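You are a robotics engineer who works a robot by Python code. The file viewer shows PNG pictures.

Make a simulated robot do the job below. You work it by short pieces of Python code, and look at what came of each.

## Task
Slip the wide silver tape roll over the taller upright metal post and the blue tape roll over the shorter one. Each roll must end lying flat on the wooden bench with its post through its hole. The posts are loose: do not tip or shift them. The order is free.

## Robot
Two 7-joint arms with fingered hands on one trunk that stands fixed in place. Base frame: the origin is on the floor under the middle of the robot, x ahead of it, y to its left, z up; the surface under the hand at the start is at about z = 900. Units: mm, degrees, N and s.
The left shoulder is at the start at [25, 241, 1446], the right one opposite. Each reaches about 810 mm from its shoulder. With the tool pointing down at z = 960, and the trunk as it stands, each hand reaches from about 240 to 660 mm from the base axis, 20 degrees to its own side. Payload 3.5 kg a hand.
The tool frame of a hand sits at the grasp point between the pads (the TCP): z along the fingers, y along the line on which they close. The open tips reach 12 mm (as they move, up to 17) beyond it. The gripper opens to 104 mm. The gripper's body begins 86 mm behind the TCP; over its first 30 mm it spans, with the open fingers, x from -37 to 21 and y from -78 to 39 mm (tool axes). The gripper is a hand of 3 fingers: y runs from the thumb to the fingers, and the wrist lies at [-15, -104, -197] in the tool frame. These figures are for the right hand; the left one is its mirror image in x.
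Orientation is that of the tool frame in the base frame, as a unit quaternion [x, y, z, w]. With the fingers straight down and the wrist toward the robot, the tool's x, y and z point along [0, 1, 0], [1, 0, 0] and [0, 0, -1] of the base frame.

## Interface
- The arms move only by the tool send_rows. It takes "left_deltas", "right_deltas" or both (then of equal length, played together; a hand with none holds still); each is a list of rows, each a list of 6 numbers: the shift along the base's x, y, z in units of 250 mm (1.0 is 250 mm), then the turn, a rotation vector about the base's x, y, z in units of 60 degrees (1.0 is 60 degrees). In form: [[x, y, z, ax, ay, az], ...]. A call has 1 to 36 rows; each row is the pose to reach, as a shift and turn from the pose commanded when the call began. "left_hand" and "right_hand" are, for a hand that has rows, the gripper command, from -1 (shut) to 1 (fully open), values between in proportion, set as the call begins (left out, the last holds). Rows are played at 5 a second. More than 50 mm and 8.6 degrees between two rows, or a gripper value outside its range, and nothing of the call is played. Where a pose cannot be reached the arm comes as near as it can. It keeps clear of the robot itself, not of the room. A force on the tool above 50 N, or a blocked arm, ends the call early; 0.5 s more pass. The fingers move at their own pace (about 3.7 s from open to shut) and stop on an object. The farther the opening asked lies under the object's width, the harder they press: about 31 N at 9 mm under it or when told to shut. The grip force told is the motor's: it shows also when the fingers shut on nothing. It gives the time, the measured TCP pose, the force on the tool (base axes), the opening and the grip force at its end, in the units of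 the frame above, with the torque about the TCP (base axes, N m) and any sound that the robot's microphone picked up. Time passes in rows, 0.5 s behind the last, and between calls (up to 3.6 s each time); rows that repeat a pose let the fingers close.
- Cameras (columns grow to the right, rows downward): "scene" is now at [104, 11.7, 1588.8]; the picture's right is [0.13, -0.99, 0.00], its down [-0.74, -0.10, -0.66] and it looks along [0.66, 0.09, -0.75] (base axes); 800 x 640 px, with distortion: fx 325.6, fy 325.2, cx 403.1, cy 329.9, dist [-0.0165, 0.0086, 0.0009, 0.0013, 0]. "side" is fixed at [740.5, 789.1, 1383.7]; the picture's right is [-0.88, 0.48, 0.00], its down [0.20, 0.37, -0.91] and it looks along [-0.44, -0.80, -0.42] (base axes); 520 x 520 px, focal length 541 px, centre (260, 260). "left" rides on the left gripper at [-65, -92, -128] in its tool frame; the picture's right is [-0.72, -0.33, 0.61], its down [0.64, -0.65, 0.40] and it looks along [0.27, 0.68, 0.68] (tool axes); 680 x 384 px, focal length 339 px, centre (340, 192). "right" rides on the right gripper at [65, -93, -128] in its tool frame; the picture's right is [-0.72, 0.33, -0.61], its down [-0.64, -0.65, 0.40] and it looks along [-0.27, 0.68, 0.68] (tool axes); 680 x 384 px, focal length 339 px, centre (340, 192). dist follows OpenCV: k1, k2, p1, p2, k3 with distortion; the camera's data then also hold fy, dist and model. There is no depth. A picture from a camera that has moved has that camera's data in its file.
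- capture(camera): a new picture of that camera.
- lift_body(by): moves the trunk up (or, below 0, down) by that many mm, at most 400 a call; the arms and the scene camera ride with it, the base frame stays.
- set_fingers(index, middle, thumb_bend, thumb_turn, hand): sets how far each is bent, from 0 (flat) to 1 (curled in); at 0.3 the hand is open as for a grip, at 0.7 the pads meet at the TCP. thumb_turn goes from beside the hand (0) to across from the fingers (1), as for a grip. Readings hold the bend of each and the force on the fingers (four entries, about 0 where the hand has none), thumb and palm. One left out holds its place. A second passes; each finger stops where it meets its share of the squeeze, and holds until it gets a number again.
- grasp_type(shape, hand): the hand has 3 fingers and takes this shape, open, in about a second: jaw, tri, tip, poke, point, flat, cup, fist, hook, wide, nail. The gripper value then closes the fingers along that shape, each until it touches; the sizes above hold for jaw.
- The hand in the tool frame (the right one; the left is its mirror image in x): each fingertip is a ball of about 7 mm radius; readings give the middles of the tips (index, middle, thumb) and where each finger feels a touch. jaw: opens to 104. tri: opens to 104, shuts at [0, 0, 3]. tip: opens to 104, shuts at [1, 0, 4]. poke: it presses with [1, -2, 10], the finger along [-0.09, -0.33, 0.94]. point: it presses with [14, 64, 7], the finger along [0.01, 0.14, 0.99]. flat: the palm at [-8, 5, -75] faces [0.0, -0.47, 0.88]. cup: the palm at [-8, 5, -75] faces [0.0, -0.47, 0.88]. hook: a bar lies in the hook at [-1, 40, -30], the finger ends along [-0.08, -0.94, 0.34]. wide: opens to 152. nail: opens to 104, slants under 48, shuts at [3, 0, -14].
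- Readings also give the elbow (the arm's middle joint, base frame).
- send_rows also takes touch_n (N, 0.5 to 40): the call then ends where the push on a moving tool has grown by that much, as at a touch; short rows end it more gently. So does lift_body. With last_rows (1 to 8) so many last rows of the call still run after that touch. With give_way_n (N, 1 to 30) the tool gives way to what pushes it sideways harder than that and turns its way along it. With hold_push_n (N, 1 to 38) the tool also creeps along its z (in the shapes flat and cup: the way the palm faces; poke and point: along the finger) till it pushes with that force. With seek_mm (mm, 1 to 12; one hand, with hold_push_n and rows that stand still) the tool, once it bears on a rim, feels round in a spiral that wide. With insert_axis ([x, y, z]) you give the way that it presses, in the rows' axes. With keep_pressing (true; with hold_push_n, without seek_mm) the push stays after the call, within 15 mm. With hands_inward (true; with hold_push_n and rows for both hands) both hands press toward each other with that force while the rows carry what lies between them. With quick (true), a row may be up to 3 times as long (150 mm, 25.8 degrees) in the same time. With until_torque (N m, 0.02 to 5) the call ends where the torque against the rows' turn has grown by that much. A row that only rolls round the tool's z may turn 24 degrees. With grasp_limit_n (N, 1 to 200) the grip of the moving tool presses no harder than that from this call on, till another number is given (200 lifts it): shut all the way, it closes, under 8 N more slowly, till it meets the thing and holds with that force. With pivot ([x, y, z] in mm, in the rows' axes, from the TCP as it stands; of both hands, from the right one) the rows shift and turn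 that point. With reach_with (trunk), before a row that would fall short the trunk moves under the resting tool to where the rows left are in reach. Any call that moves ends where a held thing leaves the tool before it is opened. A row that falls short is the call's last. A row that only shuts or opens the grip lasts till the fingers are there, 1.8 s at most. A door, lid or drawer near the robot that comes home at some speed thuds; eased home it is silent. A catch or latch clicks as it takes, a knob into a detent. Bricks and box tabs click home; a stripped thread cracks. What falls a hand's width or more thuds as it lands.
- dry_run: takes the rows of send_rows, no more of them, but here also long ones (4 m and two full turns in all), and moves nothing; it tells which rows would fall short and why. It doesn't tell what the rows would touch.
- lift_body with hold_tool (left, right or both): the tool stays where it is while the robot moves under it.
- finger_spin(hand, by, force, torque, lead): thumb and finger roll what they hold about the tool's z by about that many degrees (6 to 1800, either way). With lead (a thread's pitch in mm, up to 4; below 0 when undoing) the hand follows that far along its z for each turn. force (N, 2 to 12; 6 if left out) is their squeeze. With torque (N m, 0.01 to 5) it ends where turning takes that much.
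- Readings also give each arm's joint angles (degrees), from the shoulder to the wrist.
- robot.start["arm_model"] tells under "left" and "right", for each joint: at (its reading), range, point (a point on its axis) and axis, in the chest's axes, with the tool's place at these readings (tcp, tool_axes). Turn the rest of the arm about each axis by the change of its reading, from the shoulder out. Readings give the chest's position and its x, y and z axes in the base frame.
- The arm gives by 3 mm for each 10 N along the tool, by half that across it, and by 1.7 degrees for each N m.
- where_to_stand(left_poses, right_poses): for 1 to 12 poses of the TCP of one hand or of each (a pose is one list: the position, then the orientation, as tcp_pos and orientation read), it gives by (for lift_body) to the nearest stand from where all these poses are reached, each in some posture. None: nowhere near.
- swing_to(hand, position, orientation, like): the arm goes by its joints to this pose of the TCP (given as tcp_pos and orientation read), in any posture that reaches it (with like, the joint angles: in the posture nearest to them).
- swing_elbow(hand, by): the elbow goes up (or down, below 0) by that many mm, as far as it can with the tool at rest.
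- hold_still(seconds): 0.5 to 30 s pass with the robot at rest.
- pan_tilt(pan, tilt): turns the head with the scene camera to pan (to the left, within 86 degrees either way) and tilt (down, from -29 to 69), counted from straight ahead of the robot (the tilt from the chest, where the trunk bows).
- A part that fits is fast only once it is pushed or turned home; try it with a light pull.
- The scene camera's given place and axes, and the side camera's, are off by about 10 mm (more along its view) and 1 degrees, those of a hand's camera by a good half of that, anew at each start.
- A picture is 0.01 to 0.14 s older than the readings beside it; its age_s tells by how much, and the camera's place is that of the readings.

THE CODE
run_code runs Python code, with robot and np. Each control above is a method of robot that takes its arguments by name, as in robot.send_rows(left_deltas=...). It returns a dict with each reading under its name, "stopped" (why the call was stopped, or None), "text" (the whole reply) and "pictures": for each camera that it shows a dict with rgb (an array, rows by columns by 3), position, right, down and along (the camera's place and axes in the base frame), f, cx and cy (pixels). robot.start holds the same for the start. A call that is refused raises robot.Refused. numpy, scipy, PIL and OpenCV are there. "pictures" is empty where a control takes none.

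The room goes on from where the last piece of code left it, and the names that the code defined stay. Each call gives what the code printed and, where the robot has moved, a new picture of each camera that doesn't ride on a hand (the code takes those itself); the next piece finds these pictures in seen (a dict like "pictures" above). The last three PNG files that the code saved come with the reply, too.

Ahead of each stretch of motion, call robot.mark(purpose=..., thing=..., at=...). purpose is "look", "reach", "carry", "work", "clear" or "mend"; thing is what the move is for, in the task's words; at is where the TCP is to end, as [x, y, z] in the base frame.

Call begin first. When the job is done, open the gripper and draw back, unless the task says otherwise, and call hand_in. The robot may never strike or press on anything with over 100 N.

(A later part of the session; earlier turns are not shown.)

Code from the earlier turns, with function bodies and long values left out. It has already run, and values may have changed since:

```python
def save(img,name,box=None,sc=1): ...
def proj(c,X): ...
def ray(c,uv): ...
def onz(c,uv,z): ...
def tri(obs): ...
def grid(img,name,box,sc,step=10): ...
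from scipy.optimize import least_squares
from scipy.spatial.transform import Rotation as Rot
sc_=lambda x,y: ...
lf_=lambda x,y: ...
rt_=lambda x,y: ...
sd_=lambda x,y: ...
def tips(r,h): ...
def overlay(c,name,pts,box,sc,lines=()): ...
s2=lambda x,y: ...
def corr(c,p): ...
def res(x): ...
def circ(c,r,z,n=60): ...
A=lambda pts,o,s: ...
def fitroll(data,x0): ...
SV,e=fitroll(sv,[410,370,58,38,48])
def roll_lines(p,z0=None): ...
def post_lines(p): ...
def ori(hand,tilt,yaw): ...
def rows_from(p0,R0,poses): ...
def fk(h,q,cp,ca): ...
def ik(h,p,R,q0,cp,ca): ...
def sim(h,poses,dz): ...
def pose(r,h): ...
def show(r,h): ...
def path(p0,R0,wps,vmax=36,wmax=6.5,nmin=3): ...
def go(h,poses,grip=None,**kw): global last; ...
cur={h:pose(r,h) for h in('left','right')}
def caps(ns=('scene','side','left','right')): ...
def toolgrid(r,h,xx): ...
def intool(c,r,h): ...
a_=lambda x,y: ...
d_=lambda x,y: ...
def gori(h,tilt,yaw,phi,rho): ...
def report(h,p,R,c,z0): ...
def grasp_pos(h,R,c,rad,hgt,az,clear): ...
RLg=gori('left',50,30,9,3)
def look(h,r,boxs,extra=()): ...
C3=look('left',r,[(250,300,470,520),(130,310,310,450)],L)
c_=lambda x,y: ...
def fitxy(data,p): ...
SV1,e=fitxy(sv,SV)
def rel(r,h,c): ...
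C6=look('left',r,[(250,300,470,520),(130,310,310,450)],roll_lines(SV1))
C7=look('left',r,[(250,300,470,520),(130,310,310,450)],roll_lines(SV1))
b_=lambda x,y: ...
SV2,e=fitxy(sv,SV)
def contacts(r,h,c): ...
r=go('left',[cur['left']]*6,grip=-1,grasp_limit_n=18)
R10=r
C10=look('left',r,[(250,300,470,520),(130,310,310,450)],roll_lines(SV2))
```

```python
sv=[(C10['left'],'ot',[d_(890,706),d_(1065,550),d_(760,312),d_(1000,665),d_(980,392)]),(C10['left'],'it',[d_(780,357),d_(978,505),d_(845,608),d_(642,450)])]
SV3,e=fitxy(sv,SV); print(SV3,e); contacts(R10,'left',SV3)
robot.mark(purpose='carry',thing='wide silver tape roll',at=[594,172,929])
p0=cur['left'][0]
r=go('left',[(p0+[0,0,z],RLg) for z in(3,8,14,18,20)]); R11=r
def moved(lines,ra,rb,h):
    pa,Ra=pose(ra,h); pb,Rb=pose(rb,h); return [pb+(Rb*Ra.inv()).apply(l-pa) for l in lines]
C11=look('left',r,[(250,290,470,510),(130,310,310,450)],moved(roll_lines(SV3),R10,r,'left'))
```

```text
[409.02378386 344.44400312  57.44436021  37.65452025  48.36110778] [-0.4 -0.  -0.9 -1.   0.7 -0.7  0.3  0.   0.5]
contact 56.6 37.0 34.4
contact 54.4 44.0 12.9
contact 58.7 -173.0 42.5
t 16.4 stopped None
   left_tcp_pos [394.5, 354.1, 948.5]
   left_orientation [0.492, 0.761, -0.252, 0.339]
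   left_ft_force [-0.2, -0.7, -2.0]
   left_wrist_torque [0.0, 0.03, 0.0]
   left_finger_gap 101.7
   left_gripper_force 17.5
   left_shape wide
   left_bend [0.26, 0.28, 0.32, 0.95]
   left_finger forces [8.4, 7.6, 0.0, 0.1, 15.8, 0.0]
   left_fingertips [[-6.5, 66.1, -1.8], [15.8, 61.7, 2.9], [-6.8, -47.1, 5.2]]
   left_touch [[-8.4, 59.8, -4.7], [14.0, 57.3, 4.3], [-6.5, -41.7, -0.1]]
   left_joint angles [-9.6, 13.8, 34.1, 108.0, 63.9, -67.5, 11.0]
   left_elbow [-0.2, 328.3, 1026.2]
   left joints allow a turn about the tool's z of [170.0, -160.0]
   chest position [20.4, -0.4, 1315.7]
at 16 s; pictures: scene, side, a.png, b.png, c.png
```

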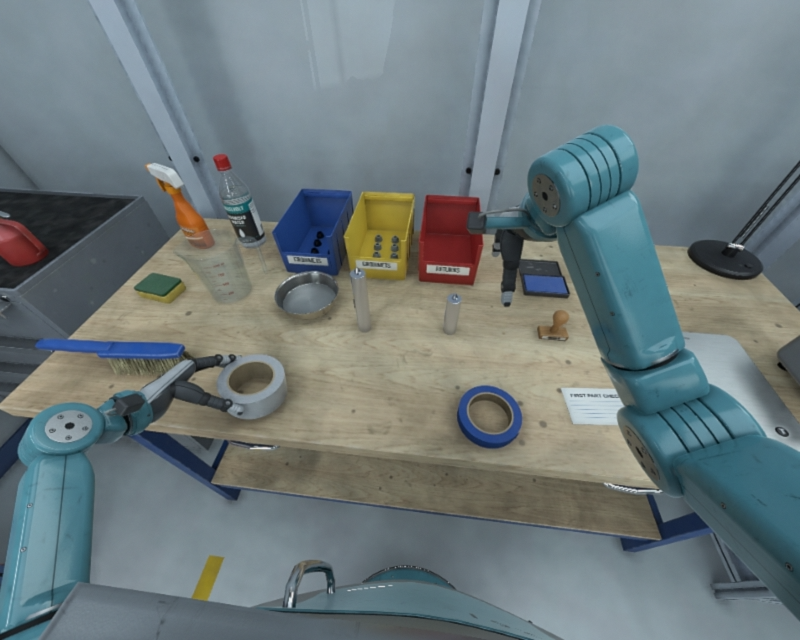

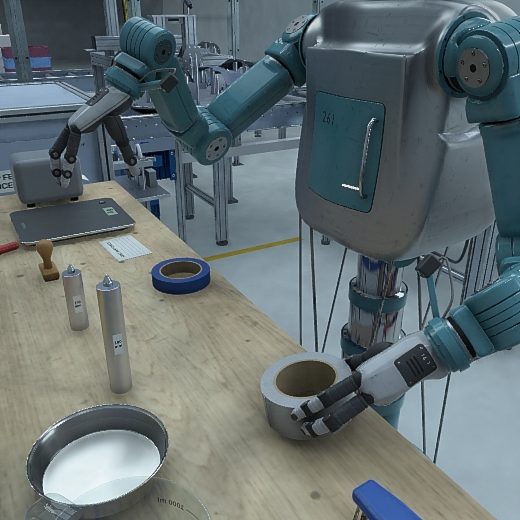

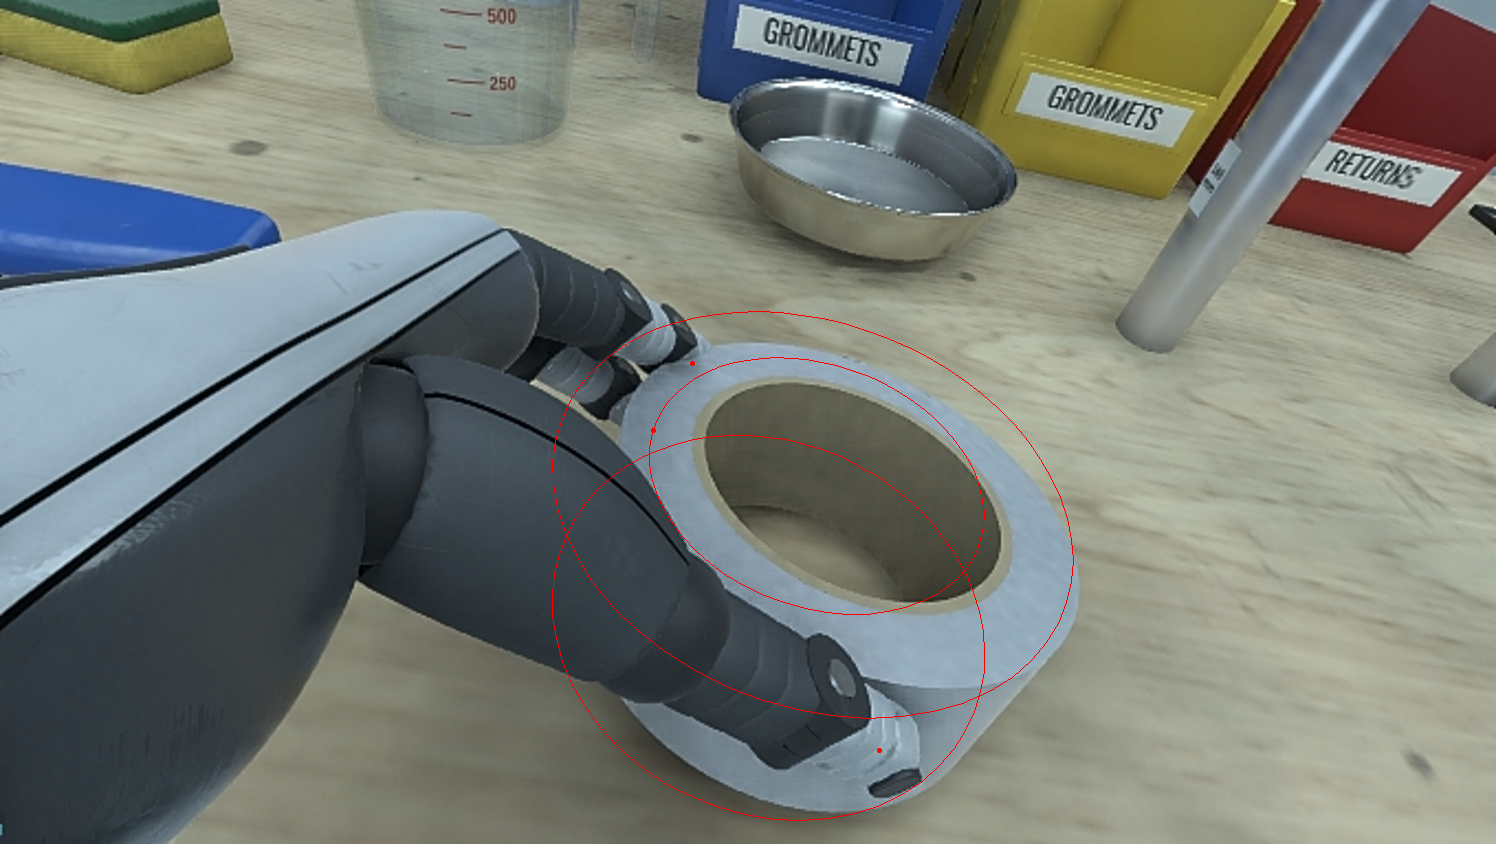

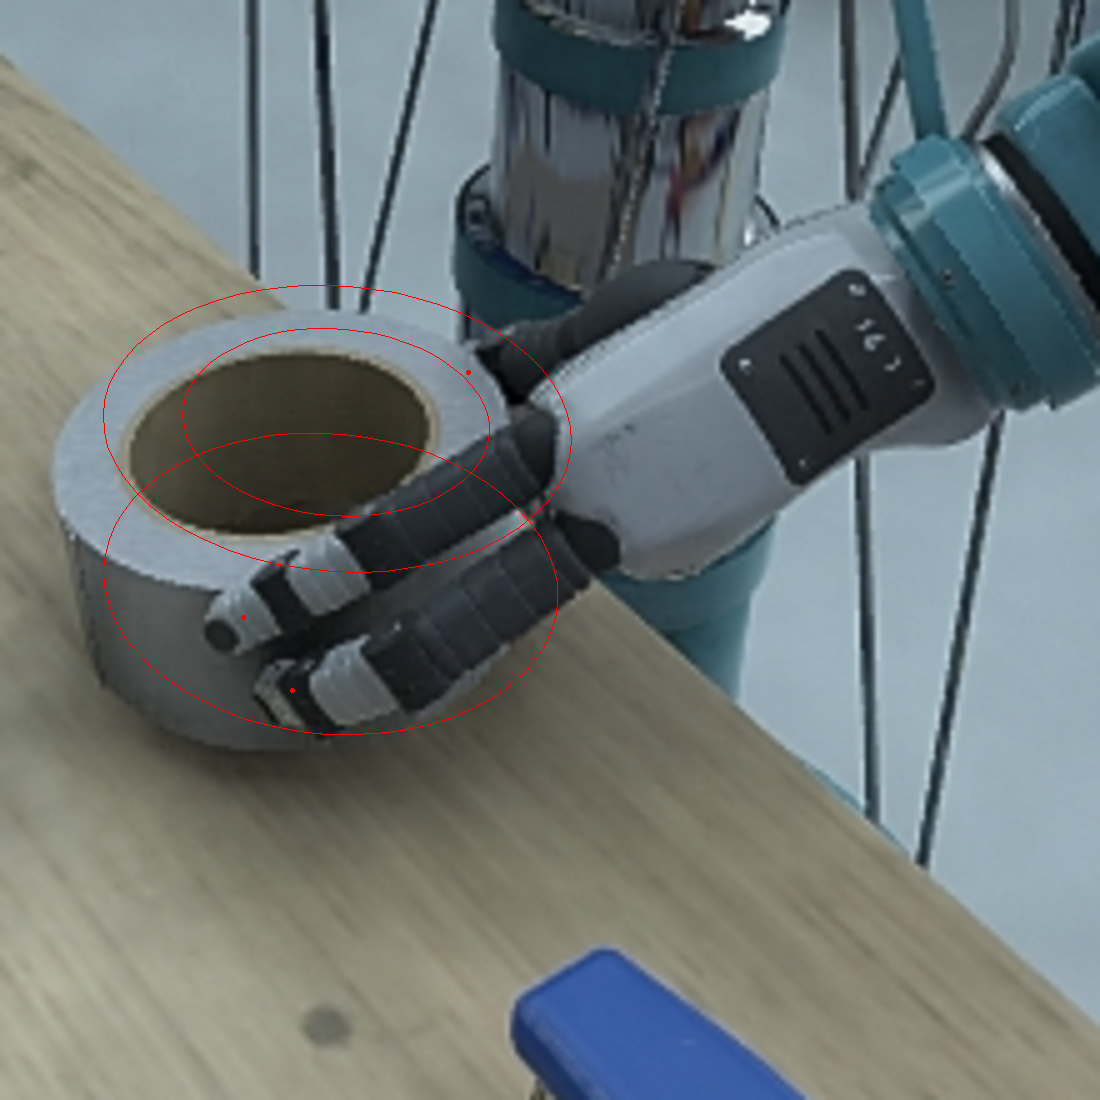

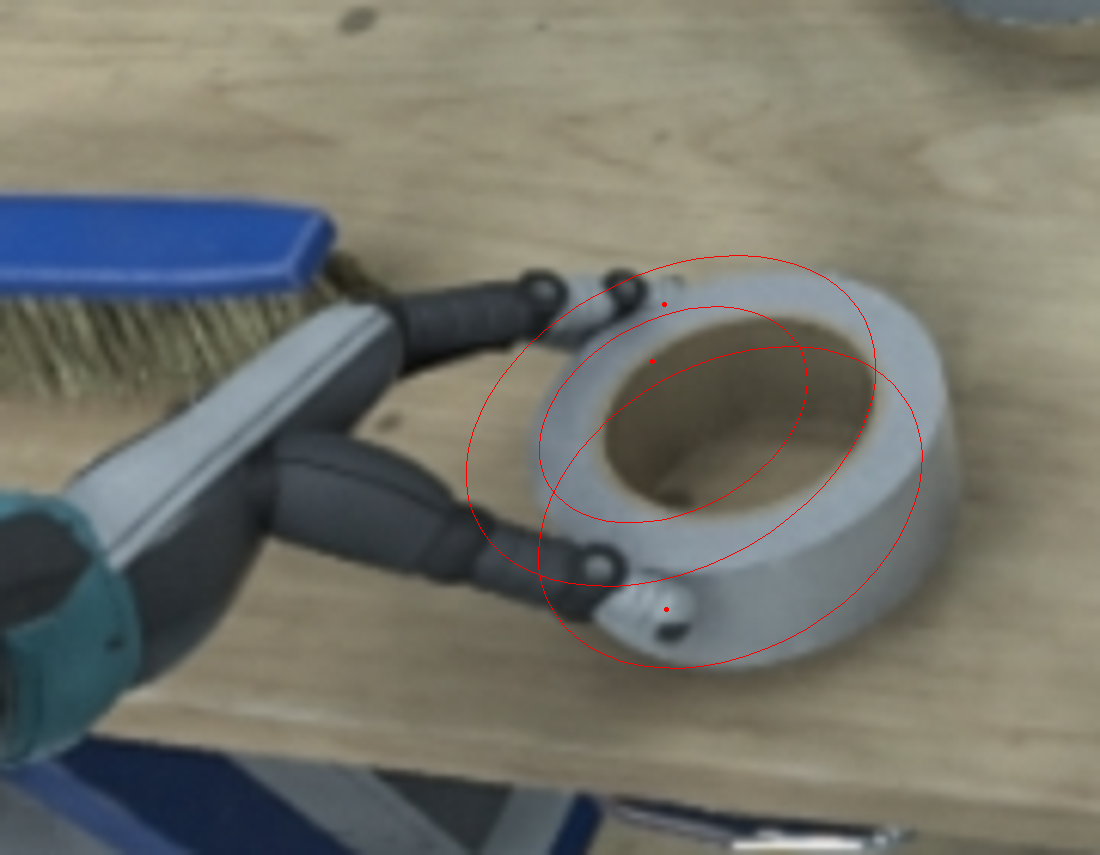

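```python
def fit3(data,p,c0,n0=(0,0)):
    def f(q):
        n=np.array([q[3],q[4],1.]); n/=np.linalg.norm(n); r=[]
        for cam,kind,uv in data:
            c=q[:3]+n*p[4]*(.5 if kind[1]=='t' else -.5); R=p[2] if kind[0]=='o' else p[3]
            d=ray(cam,uv); X=cam['position']+d*(((c-cam['position'])@n)/(d@n))[:,None]
            r+=list(np.linalg.norm(X-c,axis=1)-R)
        return r
    s=least_squares(f,np.r_[c0,n0]); n=np.r_[s.x[3:],1.]; return s.x[:3],n/np.linalg.norm(n),np.std(s.fun)
def lines3(c,n,p):
    Rr=Rot.align_vectors([n],[[0,0,1]])[0]
    return [c+Rr.apply(l) for l in (circ([0,0],p[2],-p[4]/2),circ([0,0],p[2],p[4]/2),circ([0,0],p[3],p[4]/2))]
b_=lambda x,y:(250+x/5,290+y/5)
sv=[(C11['left'],'ot',[d_(940,688),d_(1080,590),d_(770,343),d_(622,430),d_(960,412),d_(1030,665)]),(C11['left'],'it',[d_(795,382),d_(1001,545),d_(925,602),d_(707,445),d_(790,560)]),
(C11['side'],'ot',[b_(52,480),b_(320,308),b_(190,588),b_(130,360)]),(C11['side'],'it',[b_(130,460),b_(300,352),b_(432,425),b_(250,533)]),(C11['side'],'ob',[b_(160,727),b_(270,752)])]
c,n,e=fit3(sv,SV,[415,335,940]); print(c,n,np.degrees(np.arccos(n[2])),e,'lowest',lines3(c,n,SV)[0][:,2].min())
def cont3(r,h,c,n,p):
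    Rr=Rot.align_vectors([n],[[0,0,1]])[0]; pp_,R=pose(r,h)
    for v in r[h+'_touch']:
        W=Rr.inv().apply(pp_+R.apply(v)-c); print('contact',np.linalg.norm(W[:2]).round(1),np.degrees(np.arctan2(W[1],W[0])).round(),(W[2]+p[4]/2).round(1))
cont3(R11,'left',c,n,SV)
def markaz(cam,uv,c,n):
    Rr=Rot.align_vectors([n],[[0,0,1]])[0]; d=ray(cam,uv)[0]; ct=c+n*24.2; X=cam['position']+d*((ct-cam['position'])@n)/(d@n); W=Rr.inv().apply(X-c); return np.degrees(np.arctan2(W[1],W[0])).round(1)
up=np.array([0,0,1.])
print('mark',markaz(C3['left'],d_(735,294),np.r_[SV[:2],925.5],up),markaz(C6['left'],d_(735,290),np.r_[SV1[:2],925.5],up),markaz(C7['left'],d_(770,295),np.r_[SV2[:2],925.5],up),markaz(C10['left'],d_(795,314),np.r_[SV3[:2],925.5],up),markaz(C11['left'],d_(848,357),c,n))
```

```text
[414.73542091 335.56318923 934.64656271] [ 0.13558152 -0.10864041  0.98479181] 10.005258772905904 0.4378093468984898 lowest 900.8601199141724
contact 53.9 52.0 44.7
contact 54.5 57.0 20.8
contact 59.1 180.0 37.3
mark 8.7 7.9 7.7 6.2 -1.8
at 16 s; pictures: none, as the robot has not moved
```

```python
p0=cur['left'][0]
robot.mark(purpose='mend',thing='wide silver tape roll',at=[round(float(v)) for v in p0+[0,0,-13]])
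r=go('left',[(p0+[0,0,-z],RLg) for z in(6,11,13)],grasp_limit_n=8); R12=r
C12=look('left',r,[(250,290,470,510),(130,310,310,450)],roll_lines(np.r_[412,338,SV[2:]]))
```

```text
t 17.4 stopped None
   left_tcp_pos [395.1, 354.5, 934.9]
   left_orientation [0.492, 0.761, -0.25, 0.341]
   left_ft_force [-0.5, -0.4, 0.1]
   left_wrist_torque [0.07, -0.1, 0.05]
   left_finger_gap 99.8
   left_gripper_force 8.3
   left_shape wide
   left_bend [0.28, 0.31, 0.32, 0.96]
   left_finger forces [4.0, 1.7, 0.0, 0.1, 5.8, 0.0]
   left_fingertips [[-6.6, 63.2, 0.3], [14.2, 57.2, 4.4], [-2.8, -50.1, 5.0]]
   left_touch [[-8.0, 56.7, -2.8], [11.1, 53.1, 7.2], [-4.6, -42.9, -1.0]]
   left_joint angles [-9.7, 13.3, 33.8, 105.8, 64.6, -66.0, 8.4]
   left_elbow [-0.5, 323.1, 1029.1]
   left joints allow a turn about the tool's z of [160.0, -160.0]
   chest position [20.5, -0.3, 1315.7]
at 17 s; pictures: scene, side, a.png, b.png, c.png
```

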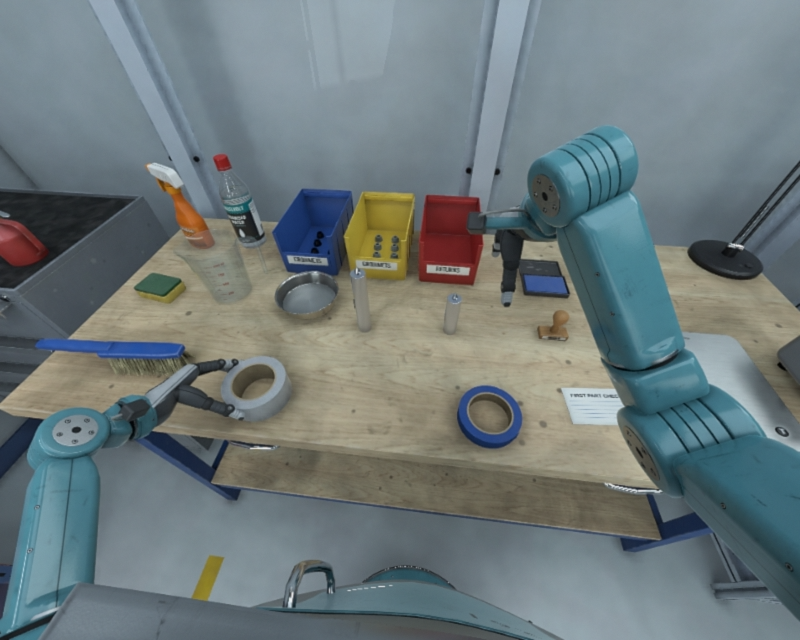

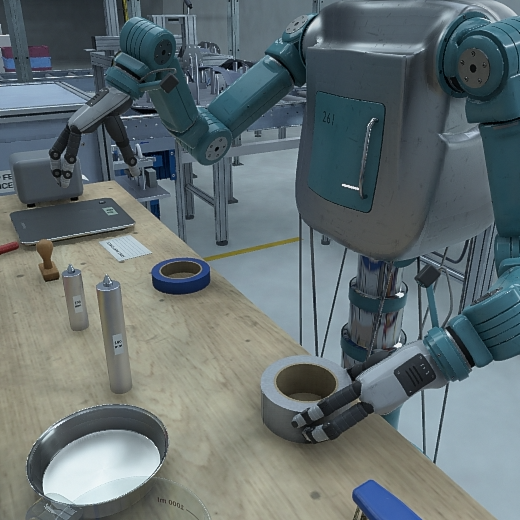

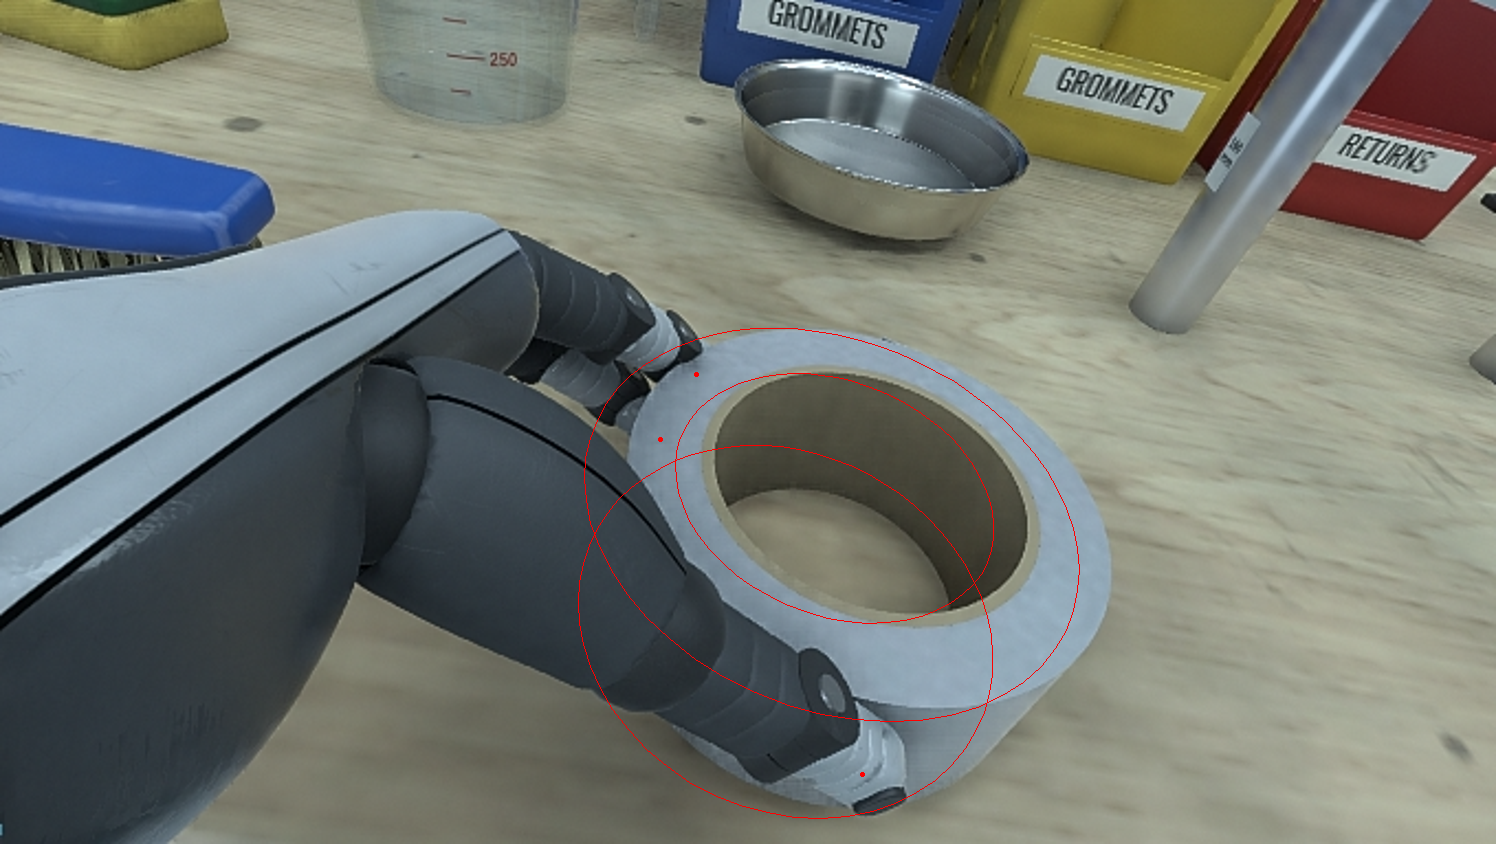

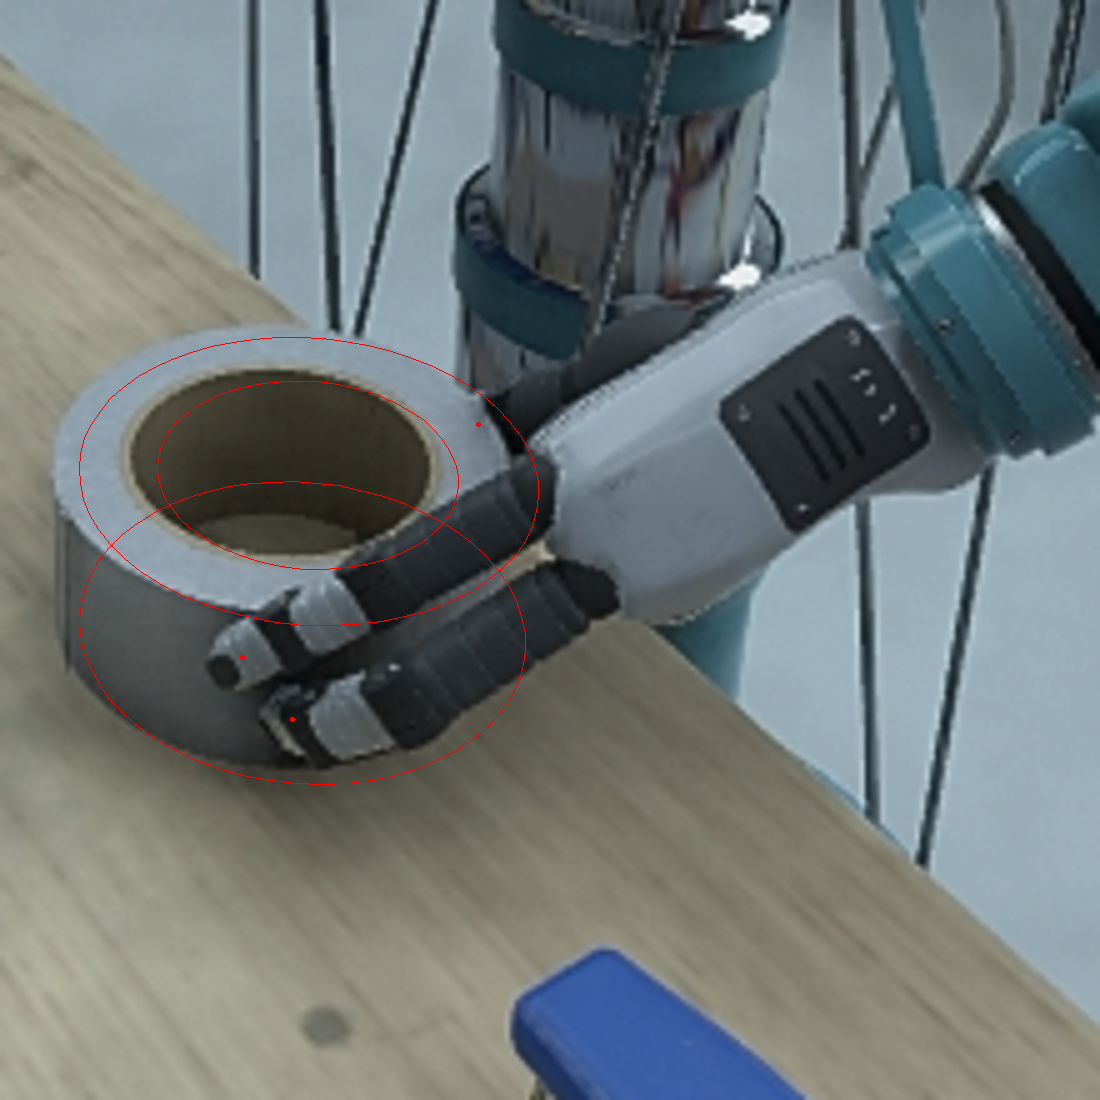

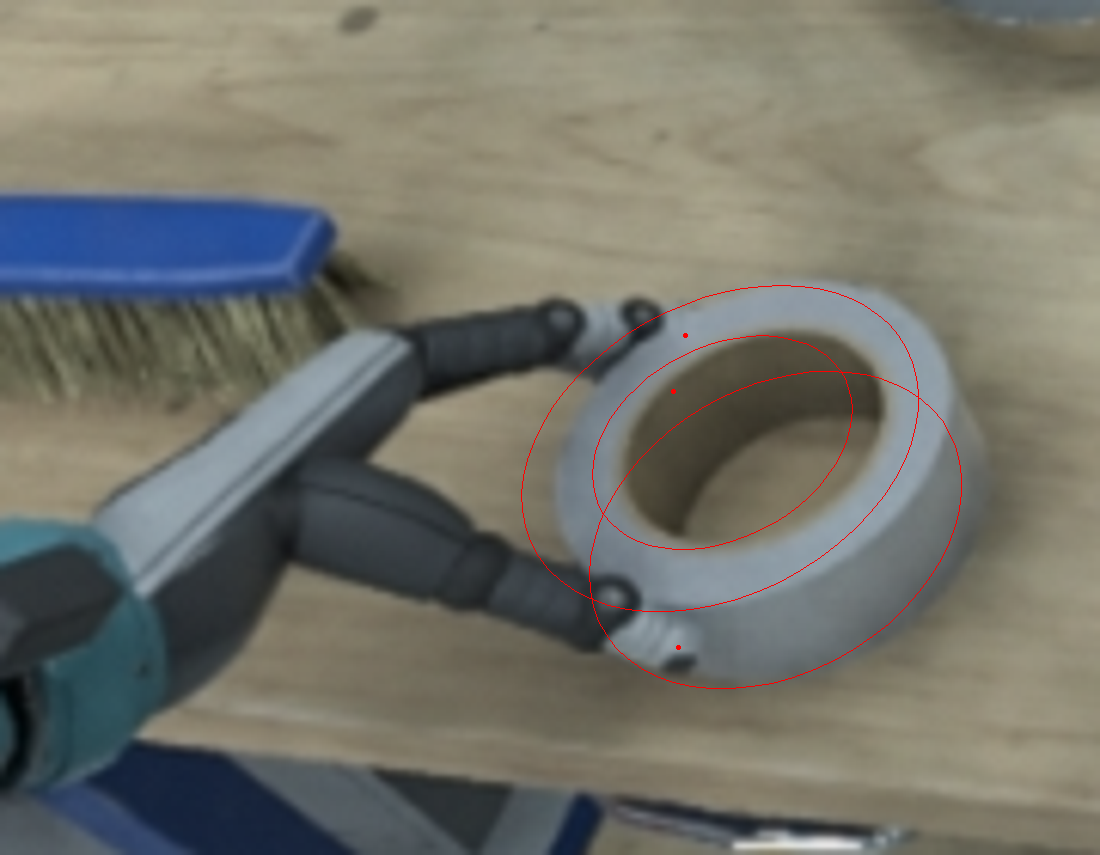

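```python
sv=[(C12['left'],'ot',[d_(930,708),d_(1111,575),d_(810,330),d_(628,450),d_(1020,410),d_(1060,674)]),(C12['left'],'it',[d_(825,372),d_(1028,525),d_(915,613),d_(715,460)])]
SV4,e=fitxy(sv,SV); print(SV4,e)
RLp=gori('left',0,5,0,12)
u=np.array([np.cos(np.radians(5)),np.sin(np.radians(5)),0])
ABOVE=np.r_[SV4[:2],985]-u*49
robot.mark(purpose='mend',thing='wide silver tape roll',at=[round(float(v)) for v in ABOVE])
p0=cur['left'][0]
pp=[cur['left']]*2+[(p0+[-2,3,4],RLg),(p0+[-5,6,16],RLg),(p0+[-7,5,32],gori('left',48,29,8,4)),(p0+[-9,1,44],gori('left',44,27,7,5)),(p0+[-10,-2,49],gori('left',41,25,7,5))]
r=go('left',pp,grip=0.62)
print(tips(r,'left'))
if r['stopped'] is None and tips(r,'left')[:,2].min()>962:
    pp=path(*cur['left'],[(ABOVE,RLp)],vmax=20,wmax=5.2)
    r=go('left',pp,grip=-0.34,grasp_limit_n=200)
R13=r
C13=look('left',r,[(230,250,450,470),(130,290,330,450)],roll_lines(SV4))
```

```text
[415.26458459 329.5237333   57.44436021  37.65452025  48.36110778] [-0.8 -0.1 -1.2 -0.1 -0.7 -0.1  0.   0.3 -0.8 -0.2]
t 20.2 stopped None
   left_tcp_pos [384.1, 352.7, 982.5]
   left_orientation [0.532, 0.772, -0.202, 0.282]
   left_ft_force [0.4, 0.7, 0.0]
   left_wrist_torque [0.0, 0.0, -0.02]
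   left_finger_gap 124.1
   left_gripper_force 0.1
   left_shape wide
   left_bend [0.25, 0.25, 0.0, 1.0]
   left_finger forces [0.0, 0.0, 0.0, 0.0, 0.0, 0.1]
   left_fingertips [[-5.5, 68.2, -3.5], [11.3, 69.0, -1.8], [-0.5, -69.0, -4.2]]
   left_joint angles [-11.5, 17.8, 33.0, 119.2, 57.2, -72.1, 17.4]
   left_elbow [-10.1, 347.5, 1037.3]
   left joints allow a turn about the tool's z of [190.0, -140.0]
   chest position [20.5, -0.3, 1315.7]
[[448.6694293  374.94998599 987.92834442]
 [445.18296709 386.08409584 975.69534891]
 [318.729514   330.63582058 986.83146009]]
t 22.7 stopped None
   left_tcp_pos [365.5, 326.7, 985.2]
   left_orientation [0.673, 0.733, 0.074, 0.069]
   left_ft_force [0.0, -0.5, 0.1]
   left_wrist_torque [-0.01, -0.01, 0.02]
   left_finger_gap 49.9
   left_gripper_force 0.0
   left_shape wide
   left_bend [0.51, 0.51, 0.52, 1.0]
   left_finger forces [0.1, 0.0, 0.0, 0.1, 0.0, 0.1]
   left_fingertips [[-5.8, 32.0, 3.7], [11.3, 31.3, 4.1], [0.7, -33.9, 2.7]]
   left_joint angles [-16.9, 18.7, 14.1, 139.0, 17.3, -72.2, 10.0]
   left_elbow [-31.6, 344.7, 1040.1]
   left joints allow a turn about the tool's z of [250.0, -30.0]
   chest position [20.3, -0.4, 1316.1]
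at 23 s; pictures: scene, side, a.png, b.png, c.png
```

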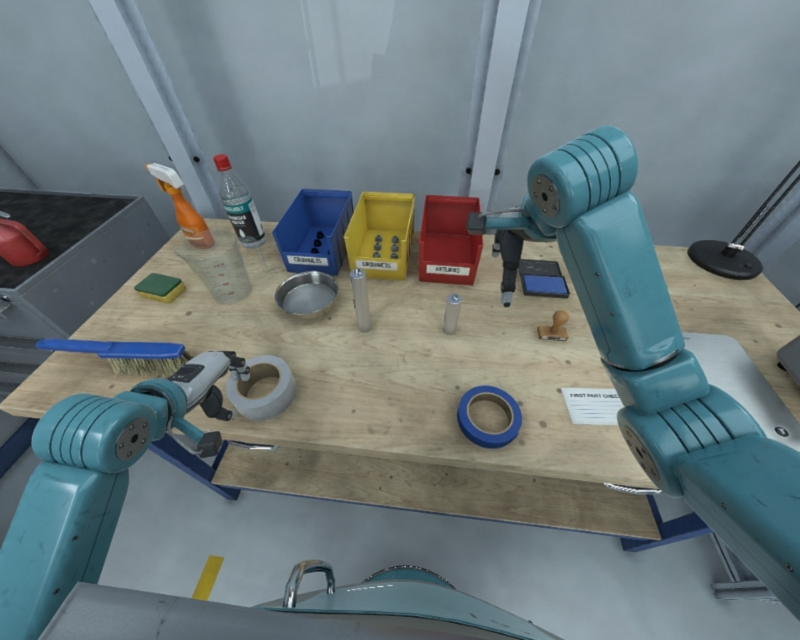

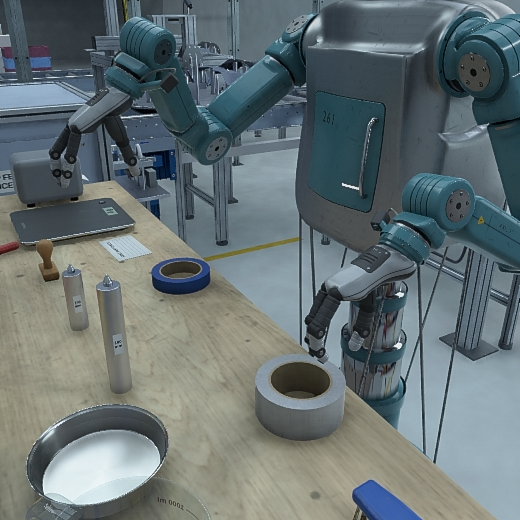

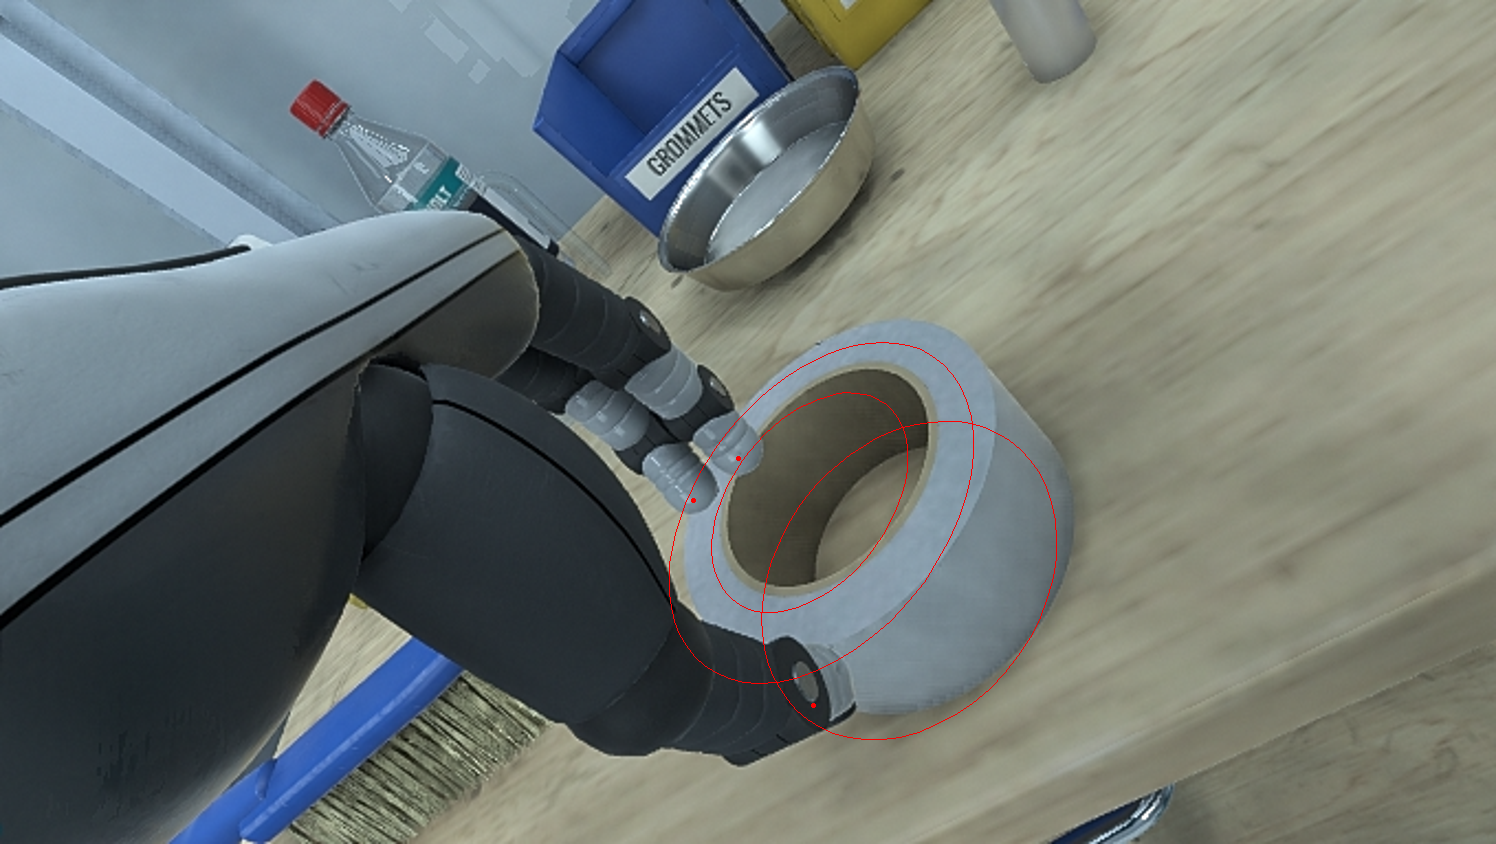

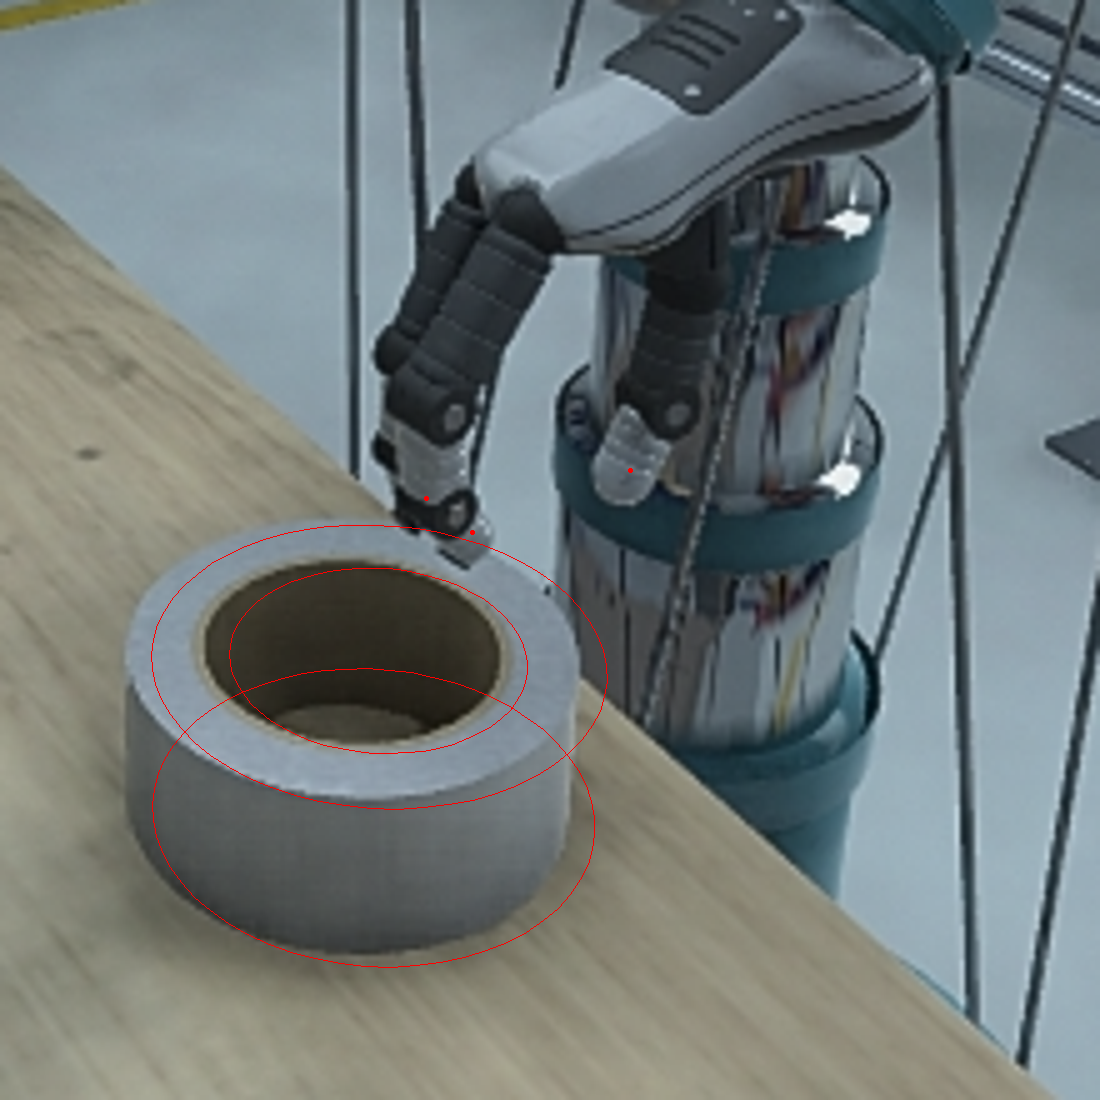

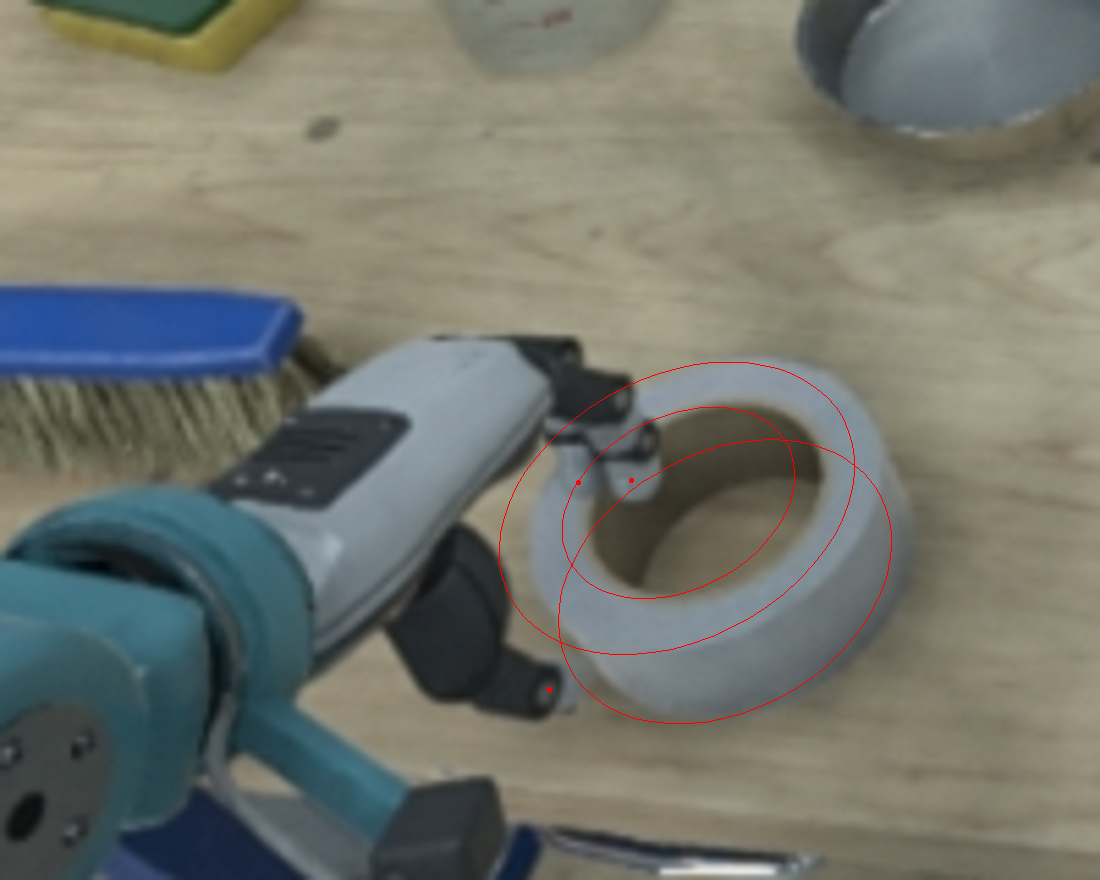

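```python
b_=lambda x,y:(230+x/5,250+y/5); c_=lambda x,y:(130+x/5.5,290+y/5.5)
sv=[(C13['left'],'ot',[d_(905,320),d_(996,420),d_(686,545),d_(820,343)]),(C13['left'],'it',[d_(875,368),d_(928,425),d_(790,587),d_(728,520)]),
(C13['side'],'ot',[b_(125,655),b_(360,797),b_(578,660),b_(280,520)]),(C13['side'],'it',[b_(205,645),b_(345,559),b_(502,660),b_(365,741)])]
SV5,e=fitxy(sv,SV); print(SV5,e)
cb=intool(C13['side'],R13,'left'); cc=intool(C13['scene'],R13,'left'); cd=intool(C13['left'],R13,'left')
for n,o in {'iPIPcap':[(cc,c_(622,398)),(cd,d_(649,321))],'iDIPcap':[(cc,c_(648,440)),(cd,d_(716,385))],'tIPcap':[(cc,c_(545,692)),(cd,d_(805,680))]}.items():
    X,e=tri(o); print(n,X.round(1),e)
def onx(c,uv,xx):
    d=ray(c,uv)[0]; return (c['position']+d*(xx-c['position'][0])/d[0]).round(1)
print('mPIP',onx(cb,b_(455,417),21),'mDIP',onx(cb,b_(456,515),19),'mMCP',onx(cb,b_(515,222),14),'tIP',onx(cb,b_(677,413),9))
```

```text
[419.22757101 321.77807575  57.44436021  37.65452025  48.36110778] [ 0.5  0.7 -0.4  1.4  1.3  0.6 -0.2 -0.  -0.4  0.5  0.6 -0.3 -1.1 -0.7
  1.4  0.1]
iPIPcap [-18.9  41.4 -38.9] [array([-0.1, -0. ]), array([ 0.4, -0.1])]
iDIPcap [-16.6  38.6 -14.1] [array([-0.2, -0.1]), array([ 0.6, -0.1])]
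tIPcap [-13.1 -41.5 -23.7] [array([-0.1, -0. ]), array([ 0.4, -0.1])]
mPIP [ 21.   56.1 -36.4] mDIP [19.  46.5 -7.6] mMCP [ 14.   43.2 -82.1] tIP [  9.  -36.4 -17.9]
at 23 s; pictures: none, as the robot has not moved
```

```python
for n,o in {'mPIP':[(cc,c_(545,355)),(cb,b_(428,403))],'mDIP':[(cc,c_(572,432)),(cb,b_(434,507)),(cd,d_(640,445))],'iPIP':[(cc,c_(595,398)),(cb,b_(412,355)),(cd,d_(630,345))]}.items():
    X,e=tri(o); print(n,X.round(1),e)
from scipy.optimize import minimize
def chain(gap):
    k=(50-gap)/30
    m=[([11.3,31.3-14.5*k,4.1],7.5),([12,44-9*k,-8+2*k],9),([14,53-6*k,-37+1*k],10.5),([15,38,-81],11)]
    i=[([-5.8,32-14.5*k,3.7],7.5),([-8,38.6-10*k,-14+1.5*k],9),([-10,41.4-6*k,-38],10.5),([-12,31,-77],11)]
    out=[]
    for f in(m,i):
        for (a,ra),(b,rb) in zip(f,f[1:]):
            for t in np.linspace(0,1,5): out.append(np.r_[np.array(a)*(1-t)+np.array(b)*t,ra*(1-t)+rb*t])
    return np.array(out)
def clear_model(lean,tilt,gap=20):
    R=gori('left',tilt,0,0,lean); ch=chain(gap); W=R.apply(ch[:,:3]); t=R.apply(chain(20)[[0,15],:3]); c=t.mean(0)[:2]+[29.6,0]
    f=lambda q:-min(37.7-15-np.linalg.norm(q),(np.linalg.norm(W[:,:2]-c-q,axis=1)-ch[:,3]-15).min())
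    s=minimize(f,[12,-5],method='Nelder-Mead'); return round(-s.fun,1),s.x.round(1)
for lean in(7,12,16,20,25):
    print(lean,[clear_model(lean,t) for t in(0,10,15,20,30)])
ch=chain(50); p,R=pose(R13,'left'); W=p+R.apply(ch[:,:3])
overlay(C13['side'],'a.png',W,(290,260,390,380),8); overlay(C13['scene'],'b.png',W,(200,335,280,425),10)
```

```text
mPIP [ 10.9  56.3 -35.1] [array([-0.3,  0.2]), array([-0.4, -0.1])]
mDIP [12.6 46.2 -7. ] [array([-0.1, -1.5]), array([ 1.1, -0.5]), array([3.7, 1.7])]
iPIP [-10.1  43.  -36.3] [array([ 0.5, -0.4]), array([ 0.3, -0.2]), array([-0.1,  1.4])]
7 [(np.float64(4.4), array([ 13.3, -12.5])), (np.float64(6.2), array([14.9, -7.1])), (np.float64(6.8), array([15.3, -4.6])), (np.float64(7.1), array([15.3, -3.2])), (np.float64(8.2), array([11.9, -8.2]))]
12 [(np.float64(5.7), array([ 10.7, -13.2])), (np.float64(7.8), array([12.4, -8.3])), (np.float64(8.2), array([12.3, -7.6])), (np.float64(8.4), array([11. , -9.2])), (np.float64(8.5), array([ 10., -10.]))]
16 [(np.float64(6.8), array([ 11.6, -10.9])), (np.float64(8.5), array([11.5, -8.4])), (np.float64(8.6), array([11. , -8.8])), (np.float64(8.6), array([10.7, -9.1])), (np.float64(8.7), array([10.1, -9.7]))]
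20 [(np.float64(8.1), array([11.8, -8.7])), (np.float64(8.8), array([11.4, -7.9])), (np.float64(8.9), array([11. , -8.3])), (np.float64(9.0), array([10.7, -8.6])), (np.float64(9.0), array([10.1, -9.3]))]
25 [(np.float64(9.3), array([11.9, -6.2])), (np.float64(9.4), array([11.2, -7.2])), (np.float64(9.4), array([10.9, -7.6])), (np.float64(9.4), array([10.6, -8. ])), (np.float64(9.3), array([10.2, -8.7]))]
at 23 s; pictures: a.png, b.png
```

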